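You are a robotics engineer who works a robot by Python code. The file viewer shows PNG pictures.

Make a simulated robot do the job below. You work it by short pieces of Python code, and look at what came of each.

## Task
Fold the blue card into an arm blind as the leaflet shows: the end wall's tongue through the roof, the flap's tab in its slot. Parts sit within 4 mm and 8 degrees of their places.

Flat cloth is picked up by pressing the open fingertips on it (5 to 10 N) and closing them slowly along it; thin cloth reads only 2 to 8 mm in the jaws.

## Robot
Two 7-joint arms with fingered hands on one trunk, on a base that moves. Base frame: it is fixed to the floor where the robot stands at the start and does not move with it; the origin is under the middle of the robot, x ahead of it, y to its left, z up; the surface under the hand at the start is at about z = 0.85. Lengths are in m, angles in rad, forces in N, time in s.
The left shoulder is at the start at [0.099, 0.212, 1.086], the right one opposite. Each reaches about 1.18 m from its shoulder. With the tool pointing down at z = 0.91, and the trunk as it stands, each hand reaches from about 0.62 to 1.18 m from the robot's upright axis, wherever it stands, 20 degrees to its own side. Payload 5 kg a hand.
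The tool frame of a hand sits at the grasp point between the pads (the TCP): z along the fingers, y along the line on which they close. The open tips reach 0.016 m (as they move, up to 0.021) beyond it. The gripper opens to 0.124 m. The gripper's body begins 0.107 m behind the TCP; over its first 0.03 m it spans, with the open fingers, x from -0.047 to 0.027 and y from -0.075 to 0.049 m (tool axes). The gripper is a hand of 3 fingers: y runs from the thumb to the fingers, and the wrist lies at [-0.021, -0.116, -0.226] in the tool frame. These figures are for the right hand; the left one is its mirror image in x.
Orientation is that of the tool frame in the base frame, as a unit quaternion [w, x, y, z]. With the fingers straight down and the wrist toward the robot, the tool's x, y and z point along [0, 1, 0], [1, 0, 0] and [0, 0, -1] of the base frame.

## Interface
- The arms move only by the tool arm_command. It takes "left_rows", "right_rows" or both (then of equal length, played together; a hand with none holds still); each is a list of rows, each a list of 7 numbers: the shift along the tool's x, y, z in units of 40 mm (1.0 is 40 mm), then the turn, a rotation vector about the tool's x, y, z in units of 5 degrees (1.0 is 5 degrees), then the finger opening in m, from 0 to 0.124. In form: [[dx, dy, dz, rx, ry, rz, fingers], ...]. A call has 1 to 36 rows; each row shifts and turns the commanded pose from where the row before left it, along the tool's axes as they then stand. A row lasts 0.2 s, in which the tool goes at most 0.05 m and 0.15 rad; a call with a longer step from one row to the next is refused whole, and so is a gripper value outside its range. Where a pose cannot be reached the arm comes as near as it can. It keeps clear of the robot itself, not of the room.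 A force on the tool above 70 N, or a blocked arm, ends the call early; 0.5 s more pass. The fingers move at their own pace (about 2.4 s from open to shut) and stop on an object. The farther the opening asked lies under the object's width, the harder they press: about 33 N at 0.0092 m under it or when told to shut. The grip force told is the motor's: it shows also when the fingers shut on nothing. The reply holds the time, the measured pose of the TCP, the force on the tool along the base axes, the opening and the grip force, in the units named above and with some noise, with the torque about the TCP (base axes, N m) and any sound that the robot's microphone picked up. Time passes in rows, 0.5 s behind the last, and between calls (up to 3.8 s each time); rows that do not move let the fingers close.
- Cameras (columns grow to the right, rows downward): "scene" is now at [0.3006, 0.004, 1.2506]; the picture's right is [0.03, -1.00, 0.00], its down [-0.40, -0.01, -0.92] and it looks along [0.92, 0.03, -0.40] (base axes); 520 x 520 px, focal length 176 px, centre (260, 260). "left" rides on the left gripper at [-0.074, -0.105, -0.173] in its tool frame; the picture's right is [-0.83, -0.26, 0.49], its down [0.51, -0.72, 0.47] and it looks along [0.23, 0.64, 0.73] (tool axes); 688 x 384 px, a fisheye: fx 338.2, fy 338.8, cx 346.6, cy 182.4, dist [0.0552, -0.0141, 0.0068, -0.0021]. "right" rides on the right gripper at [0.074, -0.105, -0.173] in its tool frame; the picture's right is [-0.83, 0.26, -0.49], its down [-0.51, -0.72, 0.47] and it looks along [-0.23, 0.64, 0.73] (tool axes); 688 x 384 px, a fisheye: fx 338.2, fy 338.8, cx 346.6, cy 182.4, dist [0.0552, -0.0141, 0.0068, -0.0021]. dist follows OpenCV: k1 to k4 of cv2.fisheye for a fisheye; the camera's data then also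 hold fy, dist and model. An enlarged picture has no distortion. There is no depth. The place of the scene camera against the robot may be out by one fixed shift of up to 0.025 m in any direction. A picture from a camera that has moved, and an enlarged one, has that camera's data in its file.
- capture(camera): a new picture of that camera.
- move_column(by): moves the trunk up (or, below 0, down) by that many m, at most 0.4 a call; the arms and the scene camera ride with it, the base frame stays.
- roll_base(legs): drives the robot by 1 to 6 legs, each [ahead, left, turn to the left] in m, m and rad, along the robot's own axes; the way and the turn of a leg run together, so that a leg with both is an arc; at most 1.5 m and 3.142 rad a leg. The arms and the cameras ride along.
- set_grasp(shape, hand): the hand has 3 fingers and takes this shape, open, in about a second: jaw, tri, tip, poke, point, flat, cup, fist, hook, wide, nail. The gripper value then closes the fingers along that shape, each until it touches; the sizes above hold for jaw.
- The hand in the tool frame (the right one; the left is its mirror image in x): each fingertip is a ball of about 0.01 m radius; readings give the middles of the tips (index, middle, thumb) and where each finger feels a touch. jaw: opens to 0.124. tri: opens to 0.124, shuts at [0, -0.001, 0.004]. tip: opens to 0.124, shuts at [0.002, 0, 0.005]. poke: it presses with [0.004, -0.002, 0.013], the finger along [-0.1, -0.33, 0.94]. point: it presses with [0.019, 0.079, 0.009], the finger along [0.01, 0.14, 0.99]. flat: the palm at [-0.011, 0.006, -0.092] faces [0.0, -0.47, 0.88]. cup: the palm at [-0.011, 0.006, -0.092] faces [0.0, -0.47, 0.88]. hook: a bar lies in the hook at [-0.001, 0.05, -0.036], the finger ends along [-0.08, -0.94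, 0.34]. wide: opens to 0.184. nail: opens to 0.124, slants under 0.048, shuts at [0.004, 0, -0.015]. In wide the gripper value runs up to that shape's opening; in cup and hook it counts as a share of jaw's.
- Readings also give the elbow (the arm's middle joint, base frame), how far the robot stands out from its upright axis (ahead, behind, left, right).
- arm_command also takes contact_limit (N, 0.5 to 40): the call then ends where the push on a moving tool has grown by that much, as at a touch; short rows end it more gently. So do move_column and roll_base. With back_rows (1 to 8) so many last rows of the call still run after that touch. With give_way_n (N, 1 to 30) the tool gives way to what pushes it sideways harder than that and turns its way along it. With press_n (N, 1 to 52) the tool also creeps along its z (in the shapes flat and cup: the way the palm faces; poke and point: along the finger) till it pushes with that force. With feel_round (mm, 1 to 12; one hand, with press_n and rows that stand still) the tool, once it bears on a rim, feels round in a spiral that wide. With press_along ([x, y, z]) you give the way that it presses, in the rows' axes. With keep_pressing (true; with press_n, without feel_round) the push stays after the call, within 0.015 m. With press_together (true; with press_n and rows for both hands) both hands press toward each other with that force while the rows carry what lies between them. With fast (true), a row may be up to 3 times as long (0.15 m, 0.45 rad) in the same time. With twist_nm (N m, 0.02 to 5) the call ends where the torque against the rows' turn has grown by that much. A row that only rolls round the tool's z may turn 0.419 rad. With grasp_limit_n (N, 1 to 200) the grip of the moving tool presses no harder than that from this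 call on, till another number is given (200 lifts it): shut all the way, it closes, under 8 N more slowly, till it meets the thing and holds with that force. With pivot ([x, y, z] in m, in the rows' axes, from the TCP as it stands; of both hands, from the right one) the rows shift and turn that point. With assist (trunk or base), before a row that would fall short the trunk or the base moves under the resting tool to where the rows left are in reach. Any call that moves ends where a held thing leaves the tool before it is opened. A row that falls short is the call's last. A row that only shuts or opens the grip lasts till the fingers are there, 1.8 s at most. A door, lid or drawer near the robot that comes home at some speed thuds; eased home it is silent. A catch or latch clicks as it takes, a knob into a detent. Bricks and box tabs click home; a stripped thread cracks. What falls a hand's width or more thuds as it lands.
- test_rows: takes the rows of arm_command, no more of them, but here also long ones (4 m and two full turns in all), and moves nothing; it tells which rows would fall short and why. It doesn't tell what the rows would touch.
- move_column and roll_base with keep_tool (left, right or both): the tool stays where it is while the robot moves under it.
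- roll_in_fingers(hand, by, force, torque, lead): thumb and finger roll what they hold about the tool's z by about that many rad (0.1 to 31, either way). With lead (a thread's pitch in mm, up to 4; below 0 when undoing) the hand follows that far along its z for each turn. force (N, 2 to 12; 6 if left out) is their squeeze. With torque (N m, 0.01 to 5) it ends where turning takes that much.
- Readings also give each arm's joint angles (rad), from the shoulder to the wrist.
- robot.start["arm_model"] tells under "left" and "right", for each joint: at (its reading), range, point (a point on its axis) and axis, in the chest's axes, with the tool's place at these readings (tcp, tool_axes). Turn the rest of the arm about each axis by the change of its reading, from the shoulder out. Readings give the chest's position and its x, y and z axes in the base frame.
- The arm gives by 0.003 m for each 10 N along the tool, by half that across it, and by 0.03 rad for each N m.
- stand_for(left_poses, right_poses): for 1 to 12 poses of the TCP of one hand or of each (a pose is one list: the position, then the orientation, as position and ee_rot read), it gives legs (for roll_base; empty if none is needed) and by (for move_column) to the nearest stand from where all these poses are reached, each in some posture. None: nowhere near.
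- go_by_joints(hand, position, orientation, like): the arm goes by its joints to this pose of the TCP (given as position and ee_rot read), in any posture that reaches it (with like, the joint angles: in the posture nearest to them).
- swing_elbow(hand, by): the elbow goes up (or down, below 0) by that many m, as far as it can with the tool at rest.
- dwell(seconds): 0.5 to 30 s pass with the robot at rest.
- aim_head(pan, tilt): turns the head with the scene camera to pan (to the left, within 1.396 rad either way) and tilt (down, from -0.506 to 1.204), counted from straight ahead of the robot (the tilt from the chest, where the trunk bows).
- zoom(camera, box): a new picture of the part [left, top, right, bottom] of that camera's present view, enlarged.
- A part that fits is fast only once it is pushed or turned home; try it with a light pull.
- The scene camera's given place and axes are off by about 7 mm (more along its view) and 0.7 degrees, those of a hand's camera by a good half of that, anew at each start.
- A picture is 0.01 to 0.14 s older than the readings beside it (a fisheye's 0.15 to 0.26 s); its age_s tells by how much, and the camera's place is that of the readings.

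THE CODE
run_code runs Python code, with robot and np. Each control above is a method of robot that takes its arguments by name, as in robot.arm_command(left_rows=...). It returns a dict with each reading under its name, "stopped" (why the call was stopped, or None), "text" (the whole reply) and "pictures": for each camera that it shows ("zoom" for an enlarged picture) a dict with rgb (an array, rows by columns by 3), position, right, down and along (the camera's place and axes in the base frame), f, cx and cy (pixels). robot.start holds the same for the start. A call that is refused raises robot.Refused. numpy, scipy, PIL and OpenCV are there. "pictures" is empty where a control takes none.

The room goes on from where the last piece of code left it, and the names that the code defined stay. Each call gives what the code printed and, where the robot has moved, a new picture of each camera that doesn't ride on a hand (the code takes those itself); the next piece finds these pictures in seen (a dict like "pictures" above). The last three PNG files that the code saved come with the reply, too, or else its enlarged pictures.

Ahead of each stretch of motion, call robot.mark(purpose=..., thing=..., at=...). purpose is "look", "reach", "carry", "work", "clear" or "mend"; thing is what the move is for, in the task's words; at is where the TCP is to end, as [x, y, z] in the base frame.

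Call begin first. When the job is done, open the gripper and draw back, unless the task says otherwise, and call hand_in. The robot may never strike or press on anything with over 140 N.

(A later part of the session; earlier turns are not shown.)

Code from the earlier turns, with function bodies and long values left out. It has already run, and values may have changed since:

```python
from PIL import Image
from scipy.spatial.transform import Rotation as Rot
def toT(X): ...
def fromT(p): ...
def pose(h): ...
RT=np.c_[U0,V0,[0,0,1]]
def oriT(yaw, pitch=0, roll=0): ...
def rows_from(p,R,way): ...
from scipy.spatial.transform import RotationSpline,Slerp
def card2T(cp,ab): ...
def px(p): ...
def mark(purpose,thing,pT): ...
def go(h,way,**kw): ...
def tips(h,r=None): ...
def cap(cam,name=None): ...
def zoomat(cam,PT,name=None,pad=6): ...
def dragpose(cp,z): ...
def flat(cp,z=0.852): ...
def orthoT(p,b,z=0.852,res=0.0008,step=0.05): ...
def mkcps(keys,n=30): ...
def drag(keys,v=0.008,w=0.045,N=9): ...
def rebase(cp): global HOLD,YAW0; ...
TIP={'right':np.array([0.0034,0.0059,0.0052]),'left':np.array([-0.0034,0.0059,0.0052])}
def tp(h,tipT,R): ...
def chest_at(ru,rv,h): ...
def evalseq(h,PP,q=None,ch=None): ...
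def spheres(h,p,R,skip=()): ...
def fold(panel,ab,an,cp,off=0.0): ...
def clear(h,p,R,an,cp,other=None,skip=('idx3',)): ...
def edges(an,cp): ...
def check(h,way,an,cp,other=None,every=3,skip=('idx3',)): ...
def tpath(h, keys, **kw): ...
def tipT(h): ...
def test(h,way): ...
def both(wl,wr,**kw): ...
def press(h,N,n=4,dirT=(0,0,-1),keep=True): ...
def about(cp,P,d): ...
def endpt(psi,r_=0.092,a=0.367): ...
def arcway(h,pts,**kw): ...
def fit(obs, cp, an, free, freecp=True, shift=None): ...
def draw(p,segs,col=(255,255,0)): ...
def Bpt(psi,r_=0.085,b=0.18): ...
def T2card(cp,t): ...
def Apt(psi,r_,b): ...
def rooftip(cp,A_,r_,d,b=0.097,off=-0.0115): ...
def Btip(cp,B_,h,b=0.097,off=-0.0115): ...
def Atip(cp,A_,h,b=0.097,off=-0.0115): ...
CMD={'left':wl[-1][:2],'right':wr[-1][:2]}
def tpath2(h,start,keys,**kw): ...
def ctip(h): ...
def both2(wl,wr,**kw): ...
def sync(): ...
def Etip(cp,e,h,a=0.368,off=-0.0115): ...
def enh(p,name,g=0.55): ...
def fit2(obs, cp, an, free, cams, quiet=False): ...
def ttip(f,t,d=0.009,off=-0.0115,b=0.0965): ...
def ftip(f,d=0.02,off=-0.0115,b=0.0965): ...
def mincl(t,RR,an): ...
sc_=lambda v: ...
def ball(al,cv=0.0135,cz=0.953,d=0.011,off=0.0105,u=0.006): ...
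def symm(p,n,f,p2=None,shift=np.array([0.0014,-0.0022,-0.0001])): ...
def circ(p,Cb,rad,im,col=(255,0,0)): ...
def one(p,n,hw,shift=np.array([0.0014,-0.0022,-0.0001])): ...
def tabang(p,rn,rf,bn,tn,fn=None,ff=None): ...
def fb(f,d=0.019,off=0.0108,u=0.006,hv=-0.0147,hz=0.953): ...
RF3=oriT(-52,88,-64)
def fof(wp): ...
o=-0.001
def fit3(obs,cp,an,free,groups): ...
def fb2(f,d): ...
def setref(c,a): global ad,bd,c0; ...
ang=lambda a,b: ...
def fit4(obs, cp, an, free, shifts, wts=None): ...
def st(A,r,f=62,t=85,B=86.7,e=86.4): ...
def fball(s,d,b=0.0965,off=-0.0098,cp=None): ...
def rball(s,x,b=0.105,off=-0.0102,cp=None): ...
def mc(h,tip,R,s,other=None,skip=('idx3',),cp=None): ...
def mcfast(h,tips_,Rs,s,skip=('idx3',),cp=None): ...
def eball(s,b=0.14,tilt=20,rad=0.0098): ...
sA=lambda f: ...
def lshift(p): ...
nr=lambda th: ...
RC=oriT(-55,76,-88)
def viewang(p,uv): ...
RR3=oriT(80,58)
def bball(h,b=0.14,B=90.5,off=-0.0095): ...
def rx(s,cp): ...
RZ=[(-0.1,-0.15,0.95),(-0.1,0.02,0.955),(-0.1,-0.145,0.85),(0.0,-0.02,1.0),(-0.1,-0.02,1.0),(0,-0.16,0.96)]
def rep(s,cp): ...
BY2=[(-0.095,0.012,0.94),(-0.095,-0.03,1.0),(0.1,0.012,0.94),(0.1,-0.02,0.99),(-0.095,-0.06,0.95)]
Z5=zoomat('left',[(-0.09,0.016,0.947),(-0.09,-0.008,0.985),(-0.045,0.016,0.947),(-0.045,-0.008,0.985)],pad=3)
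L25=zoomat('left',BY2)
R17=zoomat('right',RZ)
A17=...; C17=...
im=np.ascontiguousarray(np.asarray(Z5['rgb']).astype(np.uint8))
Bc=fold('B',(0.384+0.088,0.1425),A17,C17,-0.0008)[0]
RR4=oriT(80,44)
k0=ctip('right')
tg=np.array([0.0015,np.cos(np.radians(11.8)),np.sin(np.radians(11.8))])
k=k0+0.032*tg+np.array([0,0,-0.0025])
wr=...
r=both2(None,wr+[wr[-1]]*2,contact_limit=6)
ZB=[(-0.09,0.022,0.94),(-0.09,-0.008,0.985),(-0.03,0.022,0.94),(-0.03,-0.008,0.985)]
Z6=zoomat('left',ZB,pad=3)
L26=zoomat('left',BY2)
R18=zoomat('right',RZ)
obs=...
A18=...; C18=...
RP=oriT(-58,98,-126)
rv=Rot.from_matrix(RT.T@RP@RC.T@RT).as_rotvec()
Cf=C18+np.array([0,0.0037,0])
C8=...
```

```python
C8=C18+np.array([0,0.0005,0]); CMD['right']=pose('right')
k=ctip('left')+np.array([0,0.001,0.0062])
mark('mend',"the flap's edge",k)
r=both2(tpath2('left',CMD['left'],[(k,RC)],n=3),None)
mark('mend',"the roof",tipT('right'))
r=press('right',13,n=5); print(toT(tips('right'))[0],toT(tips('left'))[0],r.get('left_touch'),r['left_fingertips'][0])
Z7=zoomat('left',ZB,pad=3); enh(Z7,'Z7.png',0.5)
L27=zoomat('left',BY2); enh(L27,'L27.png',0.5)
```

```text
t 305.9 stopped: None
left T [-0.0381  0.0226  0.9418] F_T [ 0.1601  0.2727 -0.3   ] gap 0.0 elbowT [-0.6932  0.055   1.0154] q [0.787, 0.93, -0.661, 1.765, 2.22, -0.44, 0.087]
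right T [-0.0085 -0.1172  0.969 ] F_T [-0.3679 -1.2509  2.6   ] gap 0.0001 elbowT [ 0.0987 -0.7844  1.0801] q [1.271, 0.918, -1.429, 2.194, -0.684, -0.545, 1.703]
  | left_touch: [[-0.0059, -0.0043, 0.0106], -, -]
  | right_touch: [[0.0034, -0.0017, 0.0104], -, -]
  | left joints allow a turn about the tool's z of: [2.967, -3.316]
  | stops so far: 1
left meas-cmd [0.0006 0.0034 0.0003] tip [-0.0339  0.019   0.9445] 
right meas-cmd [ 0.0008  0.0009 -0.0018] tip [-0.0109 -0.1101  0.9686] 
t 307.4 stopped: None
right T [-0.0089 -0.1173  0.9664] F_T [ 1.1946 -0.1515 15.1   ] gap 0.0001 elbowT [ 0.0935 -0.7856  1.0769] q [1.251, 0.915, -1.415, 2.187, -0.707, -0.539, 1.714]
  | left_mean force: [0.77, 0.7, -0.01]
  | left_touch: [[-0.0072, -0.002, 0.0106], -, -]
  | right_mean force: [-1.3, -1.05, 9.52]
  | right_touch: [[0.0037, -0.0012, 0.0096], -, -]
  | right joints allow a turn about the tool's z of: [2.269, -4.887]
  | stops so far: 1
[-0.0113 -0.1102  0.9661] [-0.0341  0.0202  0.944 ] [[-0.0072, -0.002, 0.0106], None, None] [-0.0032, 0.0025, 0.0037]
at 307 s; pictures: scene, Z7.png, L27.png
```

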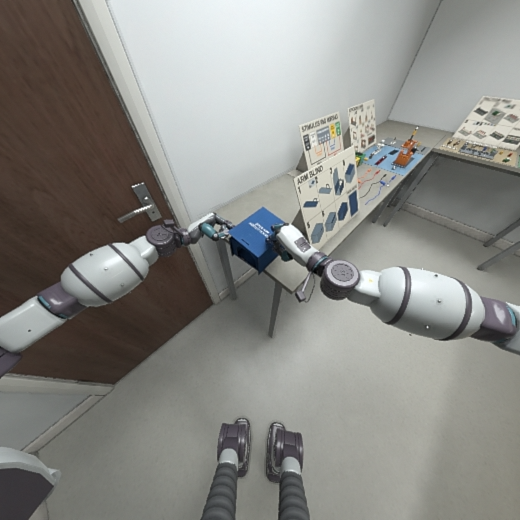

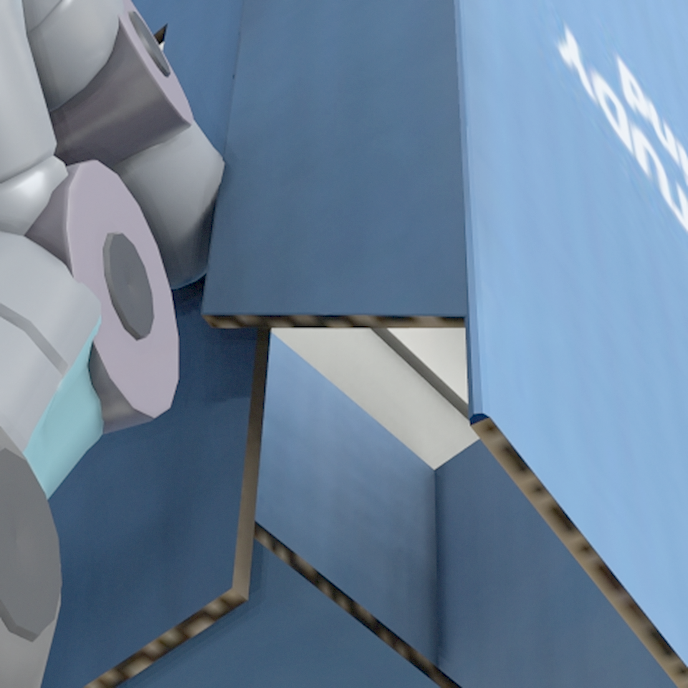

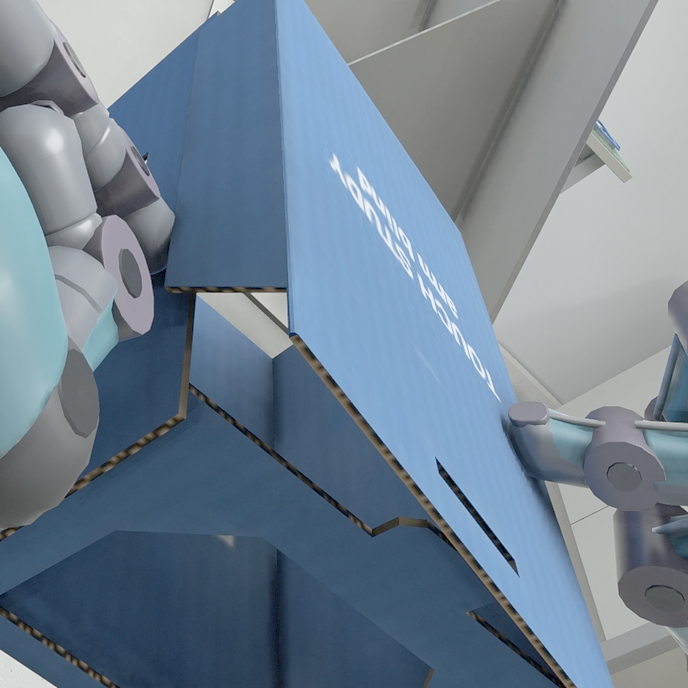

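```python
R19=zoomat('right',RZ); enh(R19,'R19.png',0.6)
obs=[(Z7,(473,421),'roof',(0,0.193),o),(Z7,(202,315),'flap',(-0.0285,0.1635),o),(L27,(217,11),'B',(0.4865,0),o),(Z7,(232,590),'B',(0.4865,0.193),o),(Z7,(256,524),'end',(0.383,0.281),0.001),(Z7,(436,470),'floor',(0.246,0),0.001),(L27,(196,33),'flap',(-0.0285,0.0295),o)]
C19,A19=fit4(obs,C18,st(90.5,78,92,88,B=90),['B','roof','flap'],[([L27,Z7],lshift(L27),800)]); rep(A19,C19)
print(toT(r['left_position']+pose('left')[1]@np.array(r['left_touch'][0])),toT(tips('left'))[0])
Z8=zoomat('left',[(-0.065,0.026,0.945),(-0.065,0.006,0.962),(-0.02,0.026,0.945),(-0.02,0.006,0.962)],pad=3); enh(Z8,'Z8.png',0.5)
```

```text
cp [ 0.0135 -0.0598 93.4483] {'A': 90.5, 'roof': 78.6, 'flap': 90.4, 'tab': 88.0, 'B': 90.0, 'end': 86.4} dshift [[-0.0, 0.0, -0.2]] res [0.3 0.4 0.3 0.2 0.6 0.8 0.4]
theta 10.9 x, gap (np.float64(21.9), np.float64(8.6))
Btop [-0.0341  0.0069  0.9535] ball-B [-0.0108 13.3796 -9.5069]
hinge rel B top [-0.1  1.9 27. ]
edge rel B top [-0.4  7.1 -1. ]
tabtip rel B top [ 0.3 -4.9 -4.7]
[-0.0335  0.0113  0.9461] [-0.0341  0.0202  0.944 ]
at 307 s; pictures: R19.png, Z8.png
```

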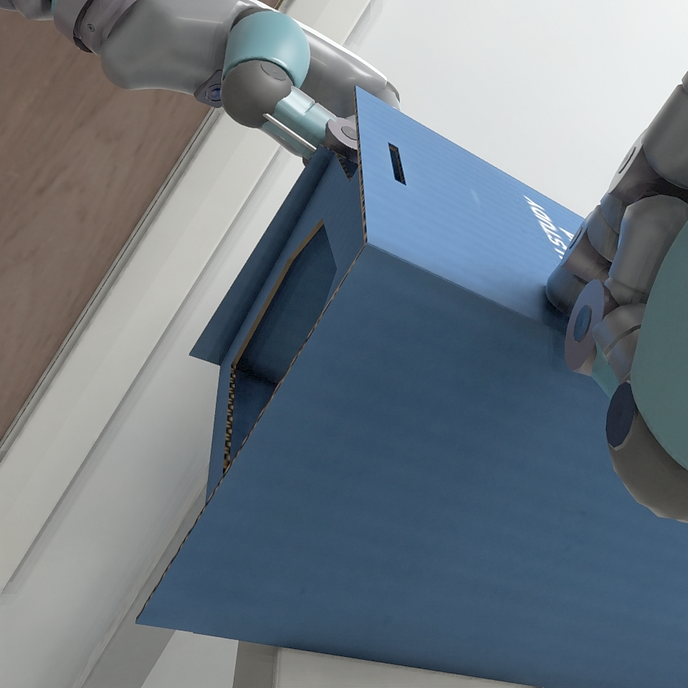

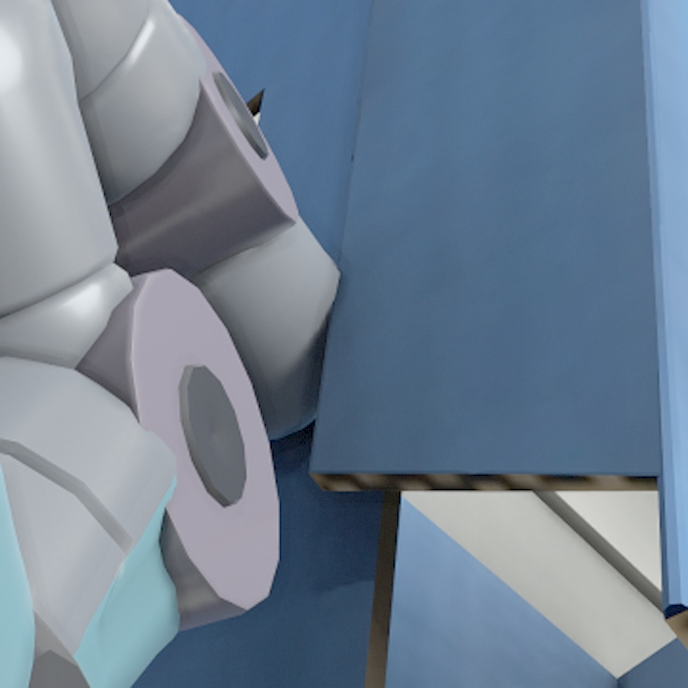

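```python
vB=0.0105; C8=C19+np.array([0,vB-0.0069,0]); u0=ctip('left')[0]
SL_=Slerp([0,1],Rot.from_matrix([RC,RP]))
def bp(v,z): return np.array([u0,vB+v/1000,0.9535+z/1000])
kl=[(bp(8.8,-4.3),SL_([0.1]).as_matrix()[0]),(bp(11.8,-1.3),SL_([0.38]).as_matrix()[0]),(bp(14.7,1.2),SL_([0.7]).as_matrix()[0]),(bp(16.8,2.9),RP)]
wl=tpath2('left',CMD['left'],kl,n=10)
t_=robot.test_rows(left_rows=rows_from(*CMD['left'],wl))['text']; print(t_[:60])
ok=min(min([99]+[v[0] for k,v in clear('left',x[0],x[1],A19,C8).items() if k in('wall','handle','table')]) for x in wl); print(ok)
if t_.startswith('every row') and ok>18:
    mark('mend',"the flap's tab",kl[-1][0])
    r=both2(wl,None); print(r['left_fingertips'][0],toT(r['left_position']+pose('left')[1]@np.array(r['left_touch'][0])) if r.get('left_touch') and r['left_touch'][0] else None)
    ZB=[(-0.09,0.034,0.94),(-0.09,0.0,0.99),(0.0,0.034,0.94),(0.0,0.0,0.99)]
    Z9=zoomat('left',ZB,pad=3); enh(Z9,'Z9.png',0.5)
    BY2=[(-0.095,0.03,0.93),(-0.095,-0.03,1.0),(0.1,0.03,0.94),(0.1,-0.01,0.99),(-0.095,-0.05,0.95)]
    L28=zoomat('left',BY2); enh(L28,'L28.png',0.5)
    R20=zoomat('right',RZ); enh(R20,'R20.png',0.6)
```

```text
every row is in reach
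left fingertips at the last pose, as n
32
t 310.0 stopped: None
left T [-0.0406  0.0309  0.9523] F_T [-0.1879  0.367  -1.9   ] gap 0.0 elbowT [-0.6806  0.0821  1.0518] q [0.946, 0.986, -0.857, 1.688, 2.407, -0.599, 0.702]
right T [-0.0075 -0.1189  0.9693] F_T [ 0.7047 -1.1106 13.1   ] gap 0.0001 elbowT [ 0.0957 -0.7827  1.0781] q [1.257, 0.918, -1.417, 2.19, -0.698, -0.541, 1.71]
  | left_touch: [[-0.0124, -0.0039, 0.0045], -, -]
  | right_touch: [[0.0049, -0.0041, 0.0087], -, -]
  | left joints allow a turn about the tool's z of: [2.618, -2.443]
  | stops so far: 1
left meas-cmd [-0.0006  0.0027 -0.0005] tip [-0.0358  0.0298  0.9568] 
right meas-cmd [ 0.0019 -0.0008 -0.0015] tip [-0.0119 -0.1138  0.9682] 
[-0.0052, 0.0005, 0.0041] [-0.0357  0.0309  0.9651]
at 310 s; pictures: scene, Z9.png, L28.png, R20.png
```

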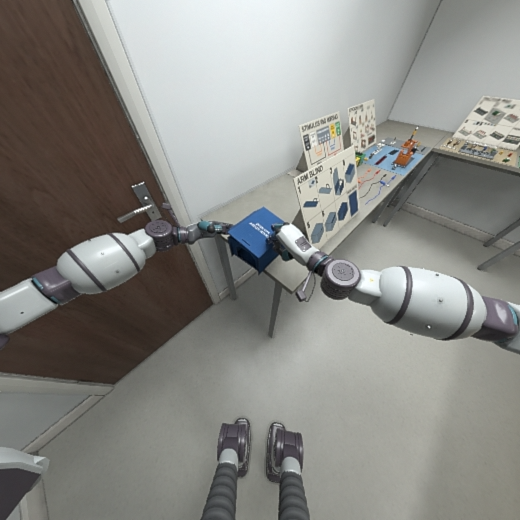

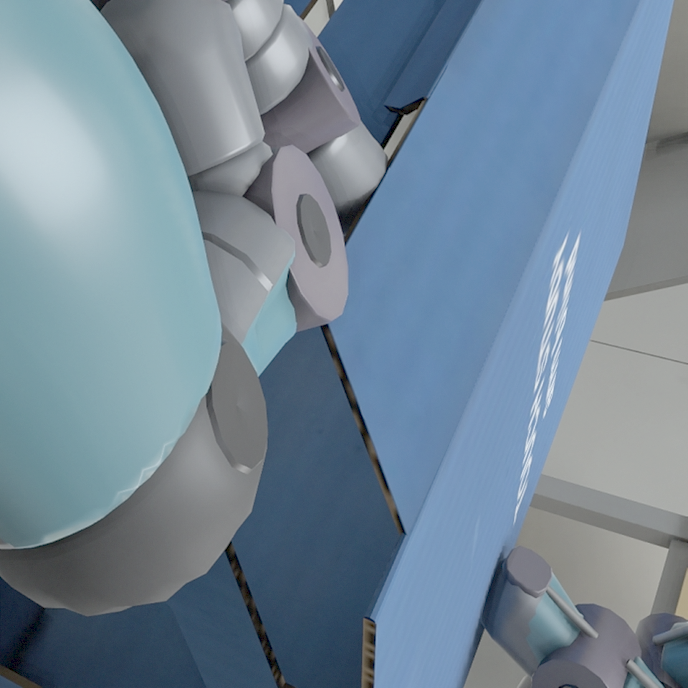

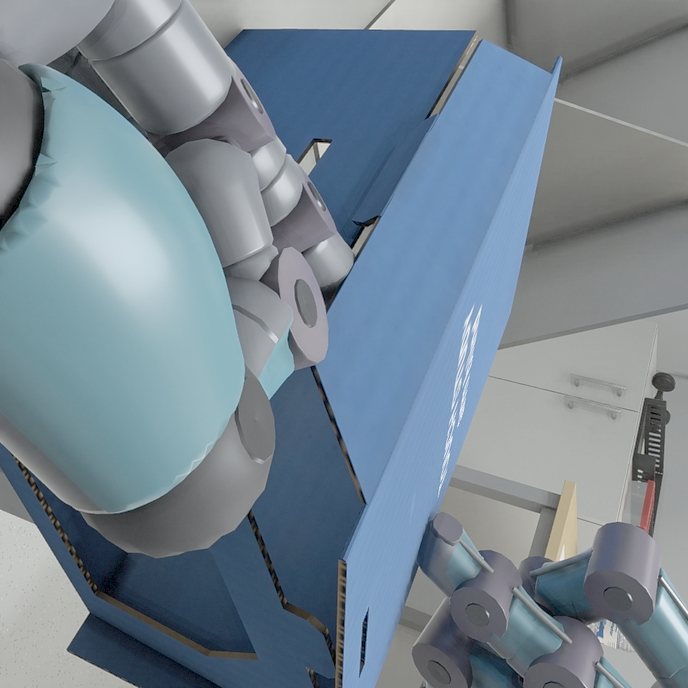

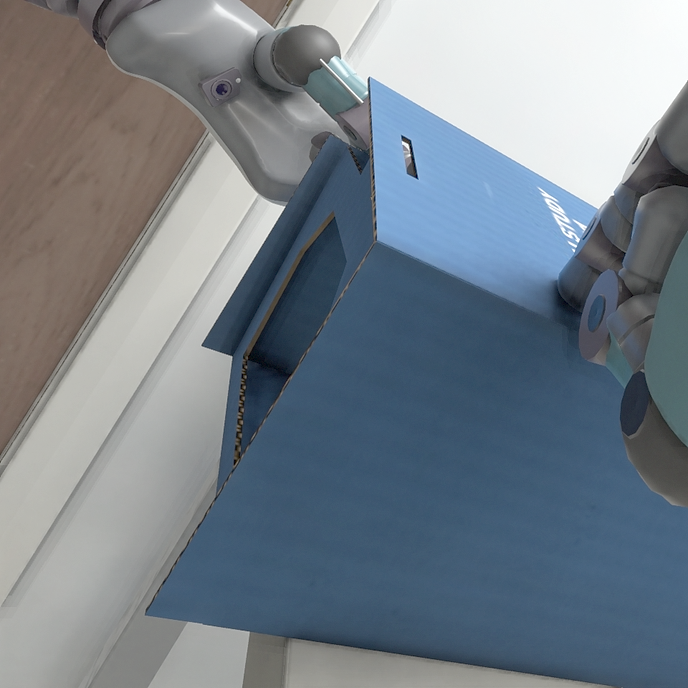

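```python
obs=[(Z9,(372,621),'roof',(0,0.193),o),(L28,(560,57),'roof',(0,0),o),(L28,(482,40),'flap',(-0.0285,0.0295),o),(Z9,(405,533),'flap',(-0.001,0.18),o),(L28,(474,31),'B',(0.4865,0),o),(L28,(244,30),'B',(0.384,0),o),(Z9,(385,106),'tab',(-0.042,0.1143),o),(Z9,(424,98),'flap',(-0.029,0.1195),0),(L28,(67,650),'A',(0.245,0.193),0),(L28,(313,139),'B',(0.454,0.0715),o),(L28,(332,140),'B',(0.4605,0.0715),o),
(R20,(369,77),'roof',(0,0.193),o),(R20,(377,240),'roof',(0.1425,0.193),o),(R20,(145,613),'A',(0.245,0.193),o),(R20,(201,345),'B',(0.384,0.193),o),(R20,(331,135),'B',(0.4865,0.193),o)]
C20,A20=fit4(obs,C8,st(90,77,60,88,B=87),['B','A','roof','flap','tab'],[([L28,Z9],lshift(L28),400),([R20],(0,0,0.001),300)]); rep(A20,C20)
Z10=zoomat('left',[(-0.025,0.015,0.95),(-0.025,0.03,0.965),(0.035,0.015,0.95),(0.035,0.03,0.968)],pad=4); enh(Z10,'Z10.png',0.4)
```

```text
cp [ 0.0124 -0.0577 93.5224] {'A': 88.2, 'roof': 79.8, 'flap': 49.7, 'tab': 93.5, 'B': 87.2, 'end': 86.4} dshift [[0.4, -0.1, 0.1], [-0.7, 0.3, 1.9]] res [0.3 0.4 0.  1.  0.2 1.2 0.4 0.7 1.1 0.5 0.1 0.3 0.6 0.2 0.6 0.4]
theta 12.0 x, gap (np.float64(20.8), np.float64(10.6))
Btop [-0.0356  0.014   0.9534] ball-B [-0.2508 15.8015  3.384 ]
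hinge rel B top [ 0.5 -7.8 29.7]
edge rel B top [-0.9 14.7 12.3]
tabtip rel B top [-0.4  7.3  2.3]
at 310 s; pictures: Z10.png
```

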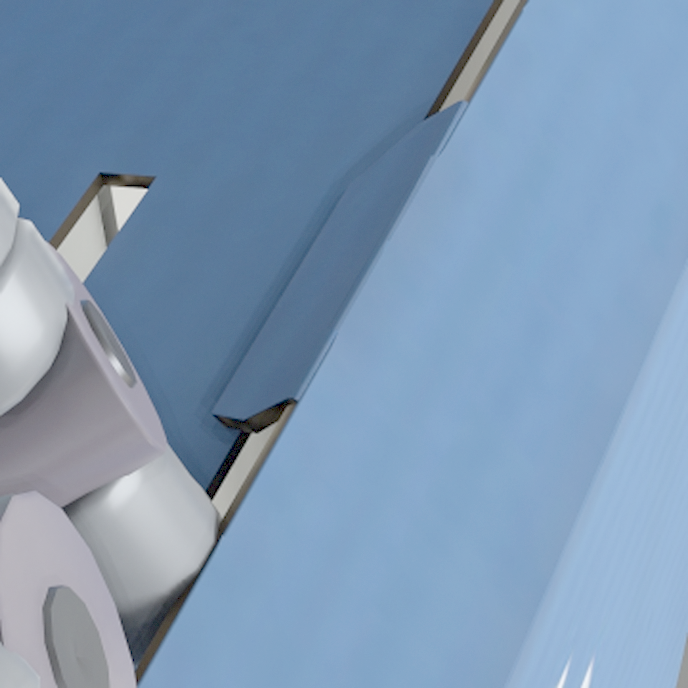

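```python
vB=0.009; dv=-2.7   # the tip reads 2.7 mm farther out than commanded
kl=[(bp(17.5+dv,-2),RP),(bp(14.8+dv,-9),RP),(bp(13.5+dv,-15),RP),(bp(16+dv,-23),RP)]
wl=tpath2('left',CMD['left'],kl,n=6)
ok=min(min([99]+[v[0] for k,v in clear('left',x[0],x[1],A19,C8).items() if k in('wall','handle','table')]) for x in wl); print(ok)
mark('mend',"the flap's tab",kl[-1][0])
r=both2(wl,None)
Z11=zoomat('left',[(-0.025,0.005,0.925),(-0.025,0.03,0.95),(0.035,0.005,0.925),(0.035,0.02,0.97)],pad=4); enh(Z11,'Z11.png',0.4)
L29=zoomat('left',BY2); enh(L29,'L29.png',0.5)
R21=zoomat('right',RZ); enh(R21,'R21.png',0.6)
```

```text
22
t 312.4 stopped: None
left T [-0.0406  0.0245  0.926 ] F_T [ 0.0658 -0.0753 -1.1   ] gap 0.0 elbowT [-0.6783  0.0779  1.0356] q [0.909, 0.955, -0.843, 1.658, 2.403, -0.604, 0.658]
right T [-0.0077 -0.1164  0.968 ] F_T [ 2.0222 -0.4908 12.4   ] gap 0.0001 elbowT [ 0.0963 -0.7831  1.0813] q [1.257, 0.916, -1.417, 2.19, -0.698, -0.541, 1.709]
  | right_touch: [[0.0052, -0.0046, 0.0095], -, -]
  | left joints allow a turn about the tool's z of: [2.443, -2.269]
  | stops so far: 1
left meas-cmd [-0.0006  0.0013 -0.0009] tip [-0.0351  0.0237  0.9298] 
right meas-cmd [ 0.0016  0.0017 -0.0028] tip [-0.012  -0.1126  0.9667]
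at 312 s; pictures: scene, Z11.png, L29.png, R21.png
```

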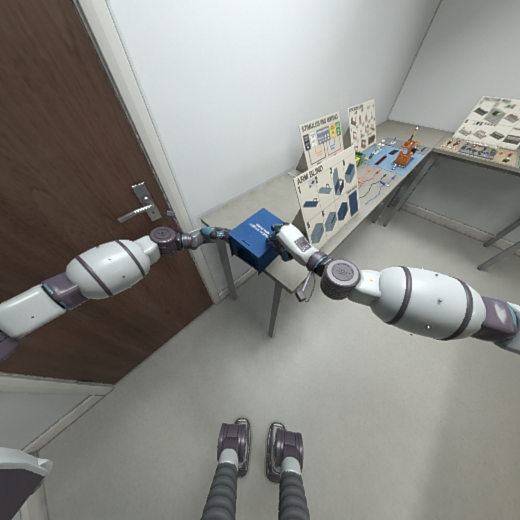

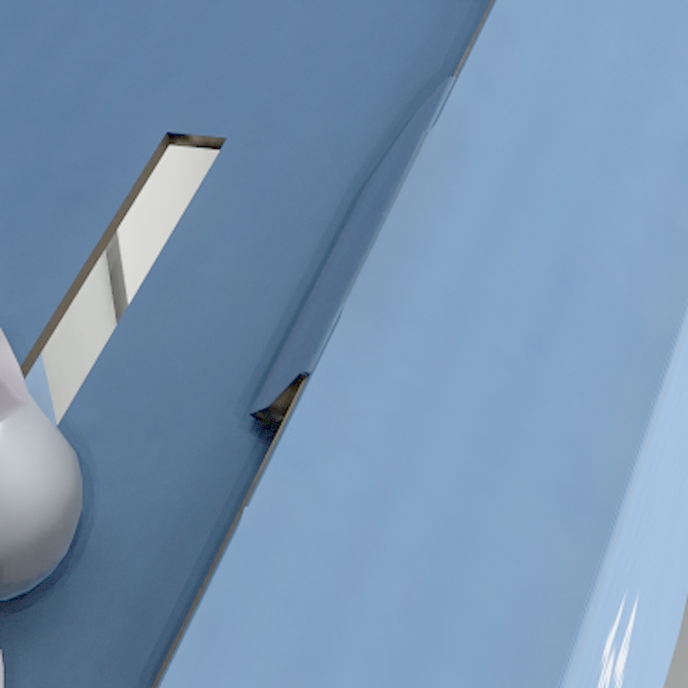

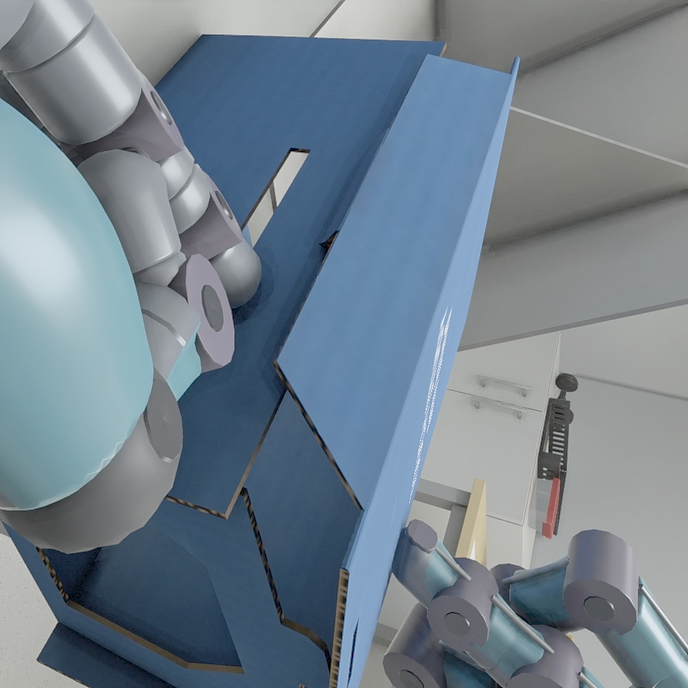

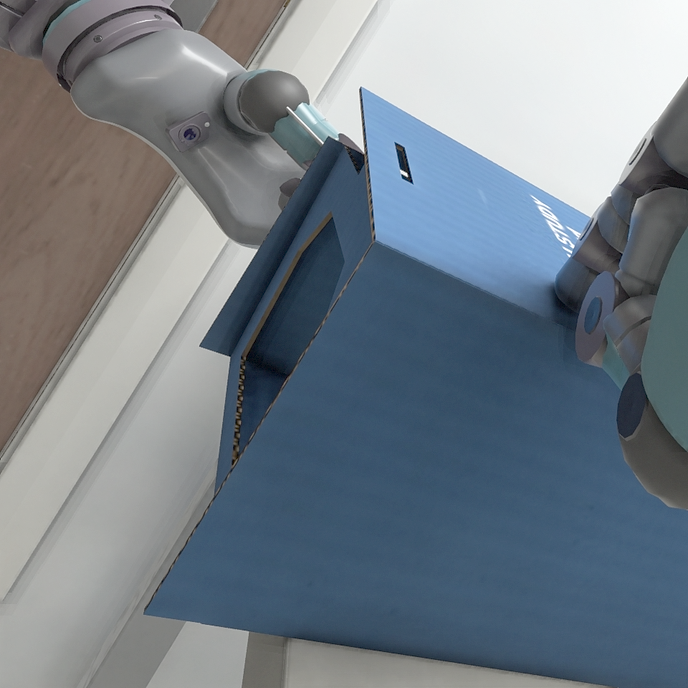

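```python
obs=[(L29,(347,570),'roof',(0,0.193),o),(L29,(517,56),'roof',(0,0),o),(L29,(428,55),'flap',(-0.0285,0.0295),o),(L29,(277,360),'flap',(-0.0285,0.1635),o),(L29,(362,509),'flap',(-0.001,0.18),o),(L29,(443,42),'B',(0.4865,0),o),(L29,(203,35),'B',(0.384,0),o),(L29,(224,516),'B',(0.4865,0.193),o),(Z11,(251,414),'tab',(-0.042,0.1143),o),(Z11,(304,374),'flap',(-0.029,0.1195),0),(L29,(36,659),'A',(0.245,0.193),0),(Z11,(167,132),'B',(0.454,0.0715),o),(Z11,(226,138),'B',(0.4605,0.0715),o),(L29,(241,488),'end',(0.383,0.281),o),
(R21,(360,87),'roof',(0,0.193),o),(R21,(375,240),'roof',(0.1425,0.193),o),(R21,(143,614),'A',(0.245,0.193),o),(R21,(199,346),'B',(0.384,0.193),o),(R21,(327,137),'B',(0.4865,0.193),o)]
C21,A21=fit4(obs,C20,st(89,81,72,92,B=90),['B','A','roof','flap','tab','end'],[([L29,Z11],lshift(L29),400),([R21],(0,0,0.001),300)]); rep(A21,C21)
print('tongue top b',0.179+0.1115*np.cos(np.radians(A21['end'])))
```

```text
cp [ 0.0123 -0.0583 93.4217] {'A': 88.2, 'roof': 81.7, 'flap': 65.3, 'tab': 92.4, 'B': 89.0, 'end': 87.6} dshift [[0.5, -0.4, -0.0], [-1.0, 0.7, 1.5]] res [0.1 0.3 0.6 0.8 1.  0.1 1.1 0.3 0.6 0.5 1.3 0.5 0.2 0.  0.3 0.9 0.2 0.3 0.4]
theta 10.1 x, gap (np.float64(21.9), np.float64(9.6))
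Btop [-0.0354  0.0103  0.9535] ball-B [  0.2866  13.3777 -23.6786]
hinge rel B top [ 0.2 -3.6 24.9]
edge rel B top [-0.8 12.6  1.5]
tabtip rel B top [-0.2  2.6 -6. ]
tongue top b 0.18375552600629394
at 312 s; pictures: none, as the robot has not moved
```

```python
C8=C21.copy(); RE2=oriT(-18,84,-82); CMD['left']=pose('left')
def etip(e,h=0.08,a_=0.367,off=-0.0095): return fold('end',(a_,0.179+h),{'end':e},C8,off)[0]
ke=etip(87.6,off=-0.015); print(ke,etip(87.6),etip(90))
SE=Slerp([0,1],Rot.from_matrix([RP,RE2])); print(np.degrees(Rot.from_matrix(RP.T@RE2).magnitude()))
kl=[(np.array([-0.06,0.027,0.926]),SE([0.35]).as_matrix()[0]),(np.array([-0.096,0.022,0.928]),SE([0.75]).as_matrix()[0]),(np.array([-0.108,0.002,0.93]),RE2),(ke,RE2)]
wl=tpath2('left',CMD['left'],kl,v=0.014,w=0.12); print(len(wl))
for i,x in enumerate(wl):
    c_=clear('left',x[0],x[1],A21,C8,pose('right'),skip=()); print(i,np.round(toT(x[0]+x[1]@TIP['left']),3),{k:v for k,v in c_.items() if v[0]<25})
print(robot.test_rows(left_rows=rows_from(*CMD['left'],wl))['text'][:200])
print(clear('left',*tp('left',etip(90.5),RE2),st(90,90,80,B=90,e=90.5),C8,skip=()))
```

```text
[-0.0915 -0.0119  0.9303] [-0.086  -0.0116  0.9305] [-0.0827 -0.0114  0.931 ]
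60.794609335201436
12
0 [-0.038  0.025  0.929] {'B': (5, 'idx3'), 'flap': (19, 'idx3'), 'tab': (24, 'idx3'), 'table': (23, 'mid1')}
1 [-0.045  0.026  0.927] {'B': (7, 'idx3'), 'flap': (20, 'idx3')}
2 [-0.053  0.027  0.926] {'B': (9, 'idx3'), 'flap': (21, 'idx3')}
3 [-0.061  0.027  0.926] {'B': (10, 'idx3'), 'flap': (21, 'idx3'), 'end': (20, 'idx3')}
4 [-0.072  0.027  0.926] {'B': (11, 'idx3'), 'flap': (23, 'idx3'), 'end': (16, 'idx3')}
5 [-0.083  0.027  0.927] {'B': (12, 'idx3'), 'end': (14, 'idx3')}
6 [-0.092  0.024  0.928] {'B': (10, 'idx3'), 'end': (15, 'idx3')}
7 [-0.1    0.018  0.928] {'B': (7, 'idx3'), 'end': (15, 'idx3')}
8 [-0.107  0.007  0.93 ] {'B': (7, 'idx3'), 'end': (18, 'idx3')}
9 [-0.107  0.     0.93 ] {'B': (6, 'idx3'), 'end': (16, 'idx3')}
10 [-0.098 -0.007  0.93 ] {'B': (2, 'idx3'), 'end': (8, 'idx3')}
11 [-0.091 -0.012  0.93 ] {'B': (2, 'idx3'), 'end': (2, 'idx3')}
every row is in reach
left fingertips at the last pose, as now bent (base frame): [[0.575, 0.196, 0.931], [0.542, 0.248, 0.919], [0.543, 0.239, 0.939]]
{'B': (-5, 'idx3'), 'roof': (8, 'idx2'), 'flap': (15, 'idx3'), 'end': (-3, 'idx3')}
at 312 s; pictures: scene
```

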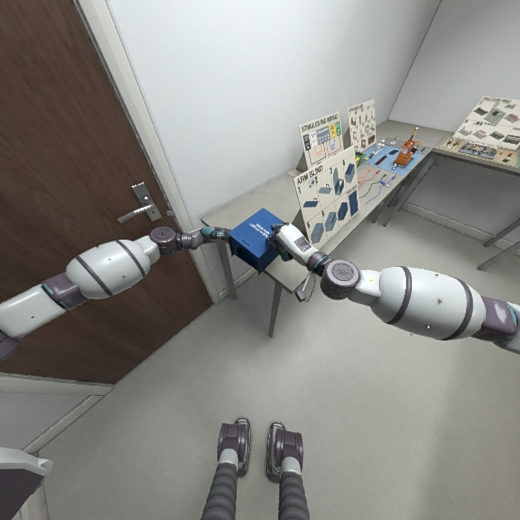

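```python
p_,R_=pose('right'); CMD['right']=(p_,R_)
k=ctip('right')+np.array([0,0.0035,0.0015]); mark('mend','the roof',k)
r=both2(None,tpath2('right',CMD['right'],[(k,R_)],n=4),press_n=8,press_along=[float(x) for x in R_.T@np.array([0,0,-1.0])],keep_pressing=True)
RE2=oriT(-14,84,-82); SE=Slerp([0,1],Rot.from_matrix([RP,RE2]))
ke=etip(87.6,a_=0.357,off=-0.0125)
kl=[(np.array([-0.06,0.027,0.926]),SE([0.35]).as_matrix()[0]),(np.array([-0.096,0.022,0.928]),SE([0.7]).as_matrix()[0]),(np.array([-0.109,-0.002,0.93]),SE([0.95]).as_matrix()[0]),(np.array([-0.103,-0.018,0.9305]),RE2),(ke,RE2)]
wl=tpath2('left',CMD['left'],kl,v=0.014,w=0.12)
print([min([99]+[v[0] for v in clear('left',x[0],x[1],A21,C8,pose('right'),skip=()).values()]) for x in wl])
mark('work',"the end wall's tongue",ke)
r=both2(wl,None)
k=etip(90.6,a_=0.357)+np.array([0.001,0,0]); mark('work',"the end wall's tongue",k)
wl=tpath2('left',CMD['left'],[(k,RE2)],n=7,ease=False)
r=both2(wl+[wl[-1]]*2,None,contact_limit=4)
EZ=[(-0.09,0.02,0.92),(-0.09,-0.13,0.92),(-0.09,-0.13,0.98),(0.1,0.02,0.97),(0.1,-0.12,0.97)]
L30=zoomat('left',EZ); enh(L30,'L30.png',0.5)
R22=zoomat('right',RZ); enh(R22,'R22.png',0.6)
S13=zoomat('scene',[(-0.1,-0.13,0.88),(-0.1,0.03,0.88),(0.05,-0.13,0.97),(0.05,0.03,0.98),(-0.1,0.03,0.98)]); enh(S13,'S13.png',0.6)
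```

```text
t 313.8 stopped: None
left T [-0.0405  0.0245  0.926 ] F_T [0.3584 1.1098 0.6   ] gap 0.0 elbowT [-0.6783  0.0779  1.0356] q [0.909, 0.955, -0.843, 1.658, 2.403, -0.604, 0.658]
right T [-0.0081 -0.1156  0.9698] F_T [ 0.5627 -2.1641  8.5   ] gap 0.0001 elbowT [ 0.095  -0.7835  1.0787] q [1.265, 0.911, -1.421, 2.189, -0.681, -0.543, 1.698]
  | right_touch: [[0.0049, -0.0058, 0.0079], -, -]
  | right joints allow a turn about the tool's z of: [2.269, -4.887]
  | stops so far: 1
left meas-cmd [ 0.0001 -0.      0.    ] tip [-0.0349  0.0237  0.9298] 
right meas-cmd [-0.0004 -0.0026  0.0003] tip [-0.0131 -0.1133  0.9675] 
[5, 7, 9, 10, 11, 12, 10, 7, 6, 9, 13, 7, 0]
t 316.9 stopped: None
left T [-0.0938 -0.0206  0.9267] F_T [-2.8592  0.689   0.1   ] gap 0.0 elbowT [-0.7606  0.0259  1.0145] q [0.578, 1.007, -0.887, 2.143, 2.119, 0.696, 0.077]
right T [-0.0091 -0.1144  0.9668] F_T [ 1.759  -0.1896  6.6   ] gap 0.0001 elbowT [ 0.096  -0.7832  1.0795] q [1.26, 0.909, -1.419, 2.185, -0.688, -0.543, 1.7]
  | left_touch: [[-0.0079, 0.0061, 0.015], -, -]
  | right_touch: [[0.0036, -0.0021, 0.01], -, -]
  | left joints allow a turn about the tool's z of: [5.061, -0.698]
  | stops so far: 1
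left meas-cmd [-0.0006  0.0009  0.0009] tip [-0.089  -0.0209  0.9315] 
right meas-cmd [-0.0014 -0.0015 -0.0027] tip [-0.0122 -0.1076  0.9659] 
t 318.9 stopped: None
left T [-0.0865 -0.0206  0.9292] F_T [-0.9124  0.1324  0.3   ] gap 0.0 elbowT [-0.7592  0.032   1.0081] q [0.595, 0.991, -0.89, 2.133, 2.136, 0.689, 0.058]
right T [-0.0068 -0.1136  0.9651] F_T [ 0.7523 -0.4051  7.3   ] gap 0.0001 elbowT [ 0.0967 -0.7812  1.0765] q [1.255, 0.908, -1.415, 2.18, -0.693, -0.539, 1.703]
  | left_mean force: [-1.36, 0.87, -0.17]
  | left_touch: [[-0.0082, 0.0053, 0.0145], -, -]
  | right_mean force: [-0.57, -0.7, 7.29]
  | right_touch: [[0.005, -0.0051, 0.0077], -, -]
  | left joints allow a turn about the tool's z of: [5.061, -0.524]
  | stops so far: 1
left meas-cmd [-0.0015  0.0004  0.0027] tip [-0.0817 -0.021   0.934 ] [-1.5966 -0.2395 -0.17  ]
right meas-cmd [ 0.001  -0.0007 -0.0044] tip [-0.0117 -0.1094  0.9628] [ 0.0313 -0.9022  7.29  ]
at 319 s; pictures: scene, L30.png, R22.png, S13.png
```

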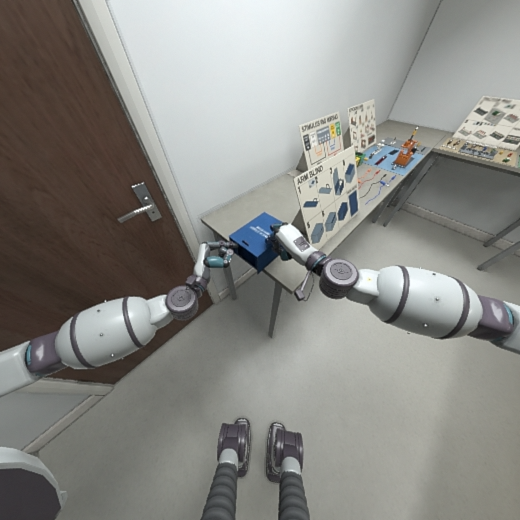

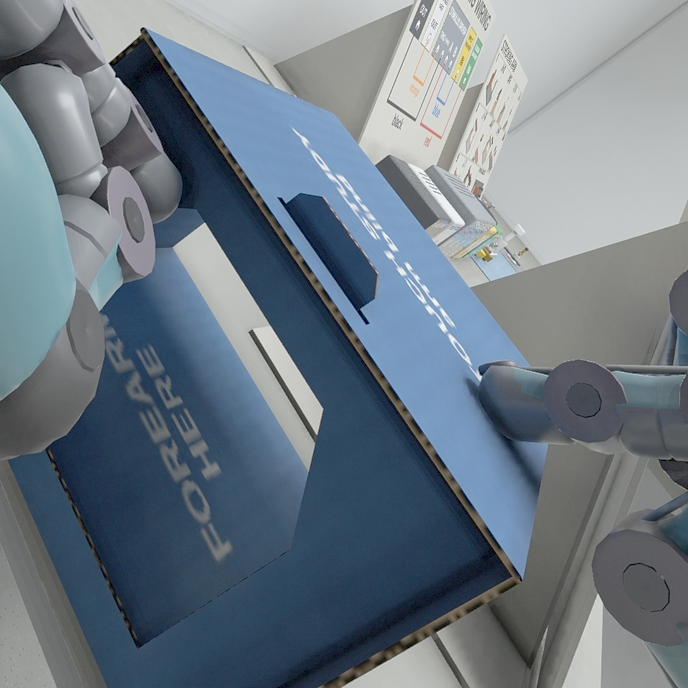

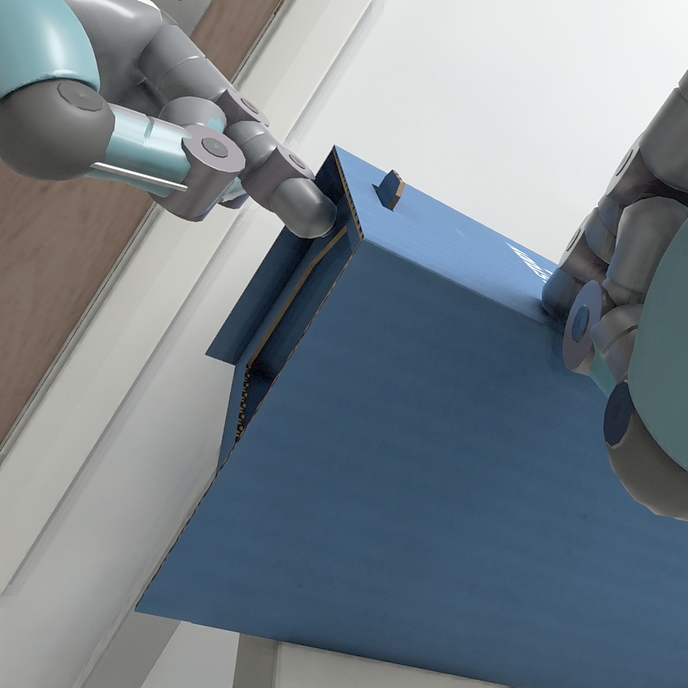

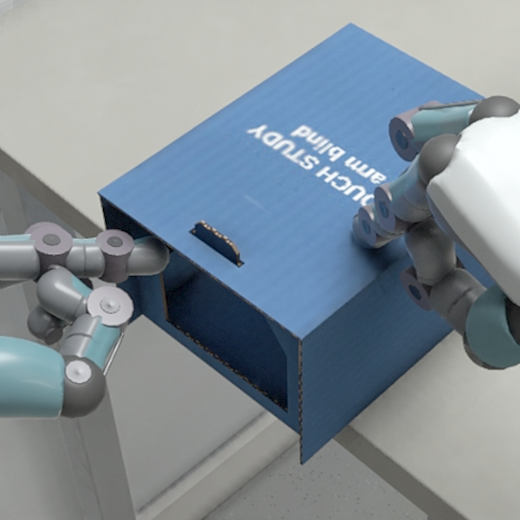

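```python
C8=C21+np.array([0.003,0.001,0]); sC=st(90,90,75,92,B=90,e=90)
SE=Slerp([0,1],Rot.from_matrix([RE2,RF3]))
kl=[(np.array([-0.101,-0.018,0.932]),RE2),(np.array([-0.106,0.006,0.933]),SE([0.2]).as_matrix()[0]),(np.array([-0.088,0.033,0.935]),SE([0.5]).as_matrix()[0]),(np.array([-0.05,0.040,0.936]),SE([0.85]).as_matrix()[0]),(np.array([-0.014,0.038,0.937]),RF3)]
wl=tpath2('left',CMD['left'],kl,v=0.016,w=0.12)
cl=[min([(99,'')]+[(v[0],k) for k,v in clear('left',x[0],x[1],sC,C8,pose('right'),skip=()).items()]) for x in wl]; print(cl)
ok=min(min([99]+[v[0] for k,v in clear('left',x[0],x[1],sC,C8).items() if k in('wall','handle','table')]) for x in wl); print(ok)
t_=robot.test_rows(left_rows=rows_from(*CMD['left'],wl))['text']; print(t_[:60])
if t_.startswith('every row') and ok>18 and min(cl[3:])[0]>=4:
    mark('reach','the flap',kl[-1][0])
    r=both2(wl+[wl[-1]],None)
    TZ3=[(-0.07,0.005,0.912),(-0.07,0.03,0.912),(0.1,0.03,0.93),(-0.09,0.0,0.962),(0.1,0.01,0.962)]
    T25=zoomat('left',TZ3,pad=6); enh(T25,'T25.png',0.5)
    T26=zoomat('left',[(-0.065,0.01,0.915),(-0.055,0.025,0.915),(-0.065,0.01,0.94),(0.04,0.02,0.92),(0.04,0.02,0.93)],pad=2); enh(T26,'T26.png',0.45)
```

```text
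[(6, 'end'), (14, 'B'), (10, 'B'), (8, 'B'), (10, 'B'), (18, 'B'), (18, 'flap'), (15, 'flap'), (14, 'flap'), (13, 'flap'), (11, 'flap'), (10, 'flap')]
99
every row is in reach
left fingertips at the last pose, as n
t 321.9 stopped: None
left T [-0.0145  0.0435  0.9342] F_T [ 0.696  -0.1887 -0.1   ] gap 0.0 elbowT [-0.6228  0.1042  1.0666] q [1.166, 0.925, -1.299, 1.48, 0.543, 0.763, 1.724]
right T [-0.007  -0.1137  0.9651] F_T [ 0.4891 -0.1039  7.7   ] gap 0.0001 elbowT [ 0.0965 -0.7825  1.0784] q [1.251, 0.908, -1.414, 2.18, -0.695, -0.538, 1.703]
  | right_touch: [[0.0052, -0.0051, 0.0084], -, -]
  | left joints allow a turn about the tool's z of: [5.76, -1.222]
  | stops so far: 1
left meas-cmd [0.0016 0.0016 0.0022] tip [-0.0125  0.0395  0.9393] 
right meas-cmd [ 0.0008 -0.0007 -0.0044] tip [-0.0119 -0.1095  0.9628]
at 322 s; pictures: scene, T25.png, T26.png
```

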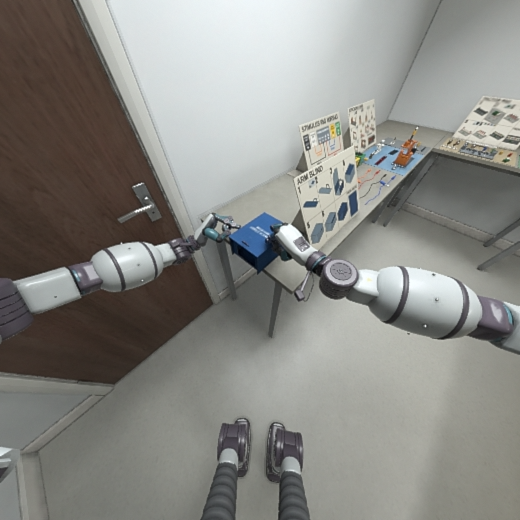

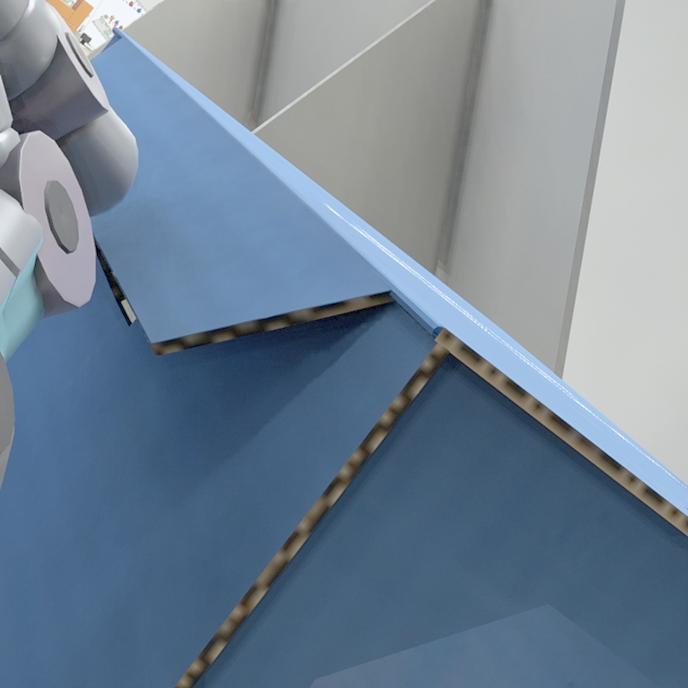

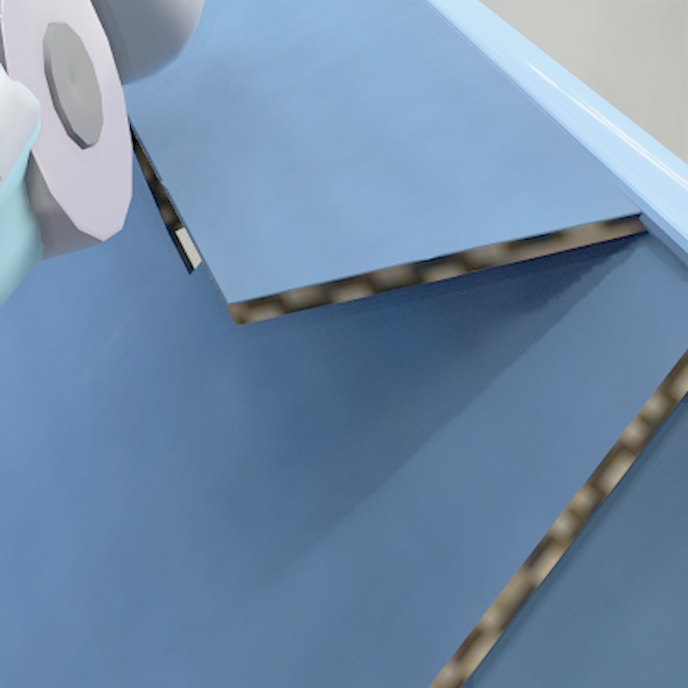

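```python
obs=[(T25,(445,328),'roof',(0,0.193),o),(T25,(116,28),'roof',(0,0),o),(T26,(227,305),'flap',(-0.0285,0.1635),o),(T26,(641,213),'flap',(-0.001,0.18),o),(T26,(191,273),'B',(0.454,0.1205),o),(T26,(170,231),'tab',(-0.042,0.1143),o),(T25,(435,346),'B',(0.4855,0.193),o)]
C22,A22=fit4(obs,C8,st(90,90,66,90,B=90,e=90),['flap','tab','B'],[([T25,T26],lshift(T25),500)]); rep(A22,C22)
T27=zoomat('left',[(-0.025,0.008,0.917),(-0.025,0.02,0.917),(-0.025,0.02,0.932),(0.005,0.02,0.93),(0.005,0.008,0.917)],pad=2); enh(T27,'T27.png',0.4)
print(fold('tab',(-0.042,0.1143),A22,C22,o),fold('B',(0.454,0.1143),A22,C22,o))
```

```text
cp [ 0.0087 -0.0557 90.1878] {'A': 90.0, 'roof': 90.0, 'flap': 64.9, 'tab': 94.3, 'B': 88.5, 'end': 90.0} dshift [[0.0, 0.0, 1.8]] res [0.5 0.2 0.5 0.7 0.5 0.4 0.1]
theta 0 x, gap (np.float64(15.8), np.float64(9.3))
Btop [-0.035   0.0163  0.9535] ball-B [ 22.5054  23.2235 -14.1474]
hinge rel B top [-0.   0.9  0. ]
edge rel B top [ -0.   13.  -25.8]
tabtip rel B top [ -0.    1.7 -31.1]
[[-0.0093  0.0184  0.9214]] [[-0.0093  0.0166  0.921 ]]
at 322 s; pictures: T27.png
```

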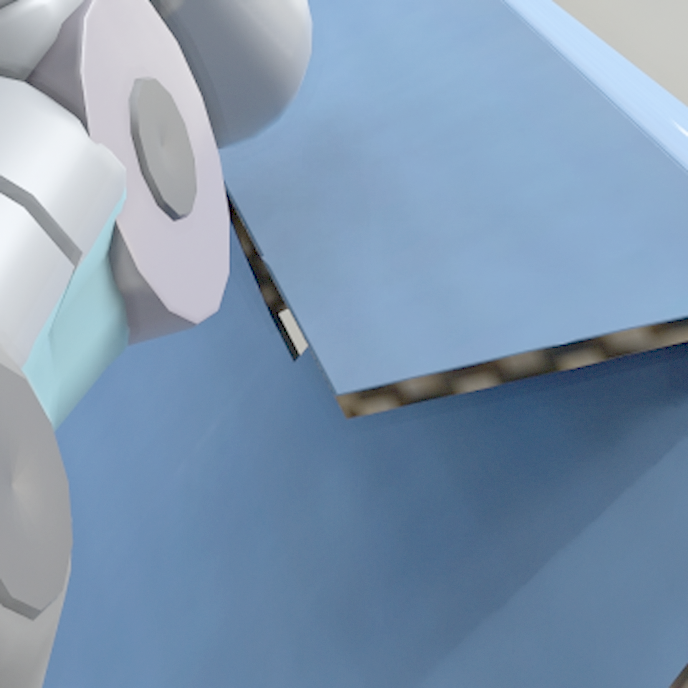

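```python
setref(C22,A22); SH=RT@np.array(lshift(T27))
sb=one(T27,(296,361),24.7,SH); tp_=one(T27,(273,313),17.75,SH); ti=one(T27,(287,307),17.75,SH); fc=one(T27,(336,394),67.0,SH); fr=one(T26,(641,213),83.5,SH)
print('slot',sb,'tip outer',tp_,'tip inner',ti,'corner',fc,'root',fr,'flap',ang(fr,fc))
im=np.asarray(T27['rgb']).astype(float)[160:400,190:350]; im=np.clip((im/255)**0.45*255,0,255).astype(np.uint8)
Image.fromarray(im).resize((640,960),Image.BICUBIC).save('crop.png')
```

```text
slot [ -0.7305 -31.1741] tip outer [  0.6633 -30.4253] tip inner [ -0.0027 -29.3082] corner [ 13.345  -23.0524] root [0.8081 1.8639] flap 63.29013085767507
at 322 s; pictures: crop.png
```

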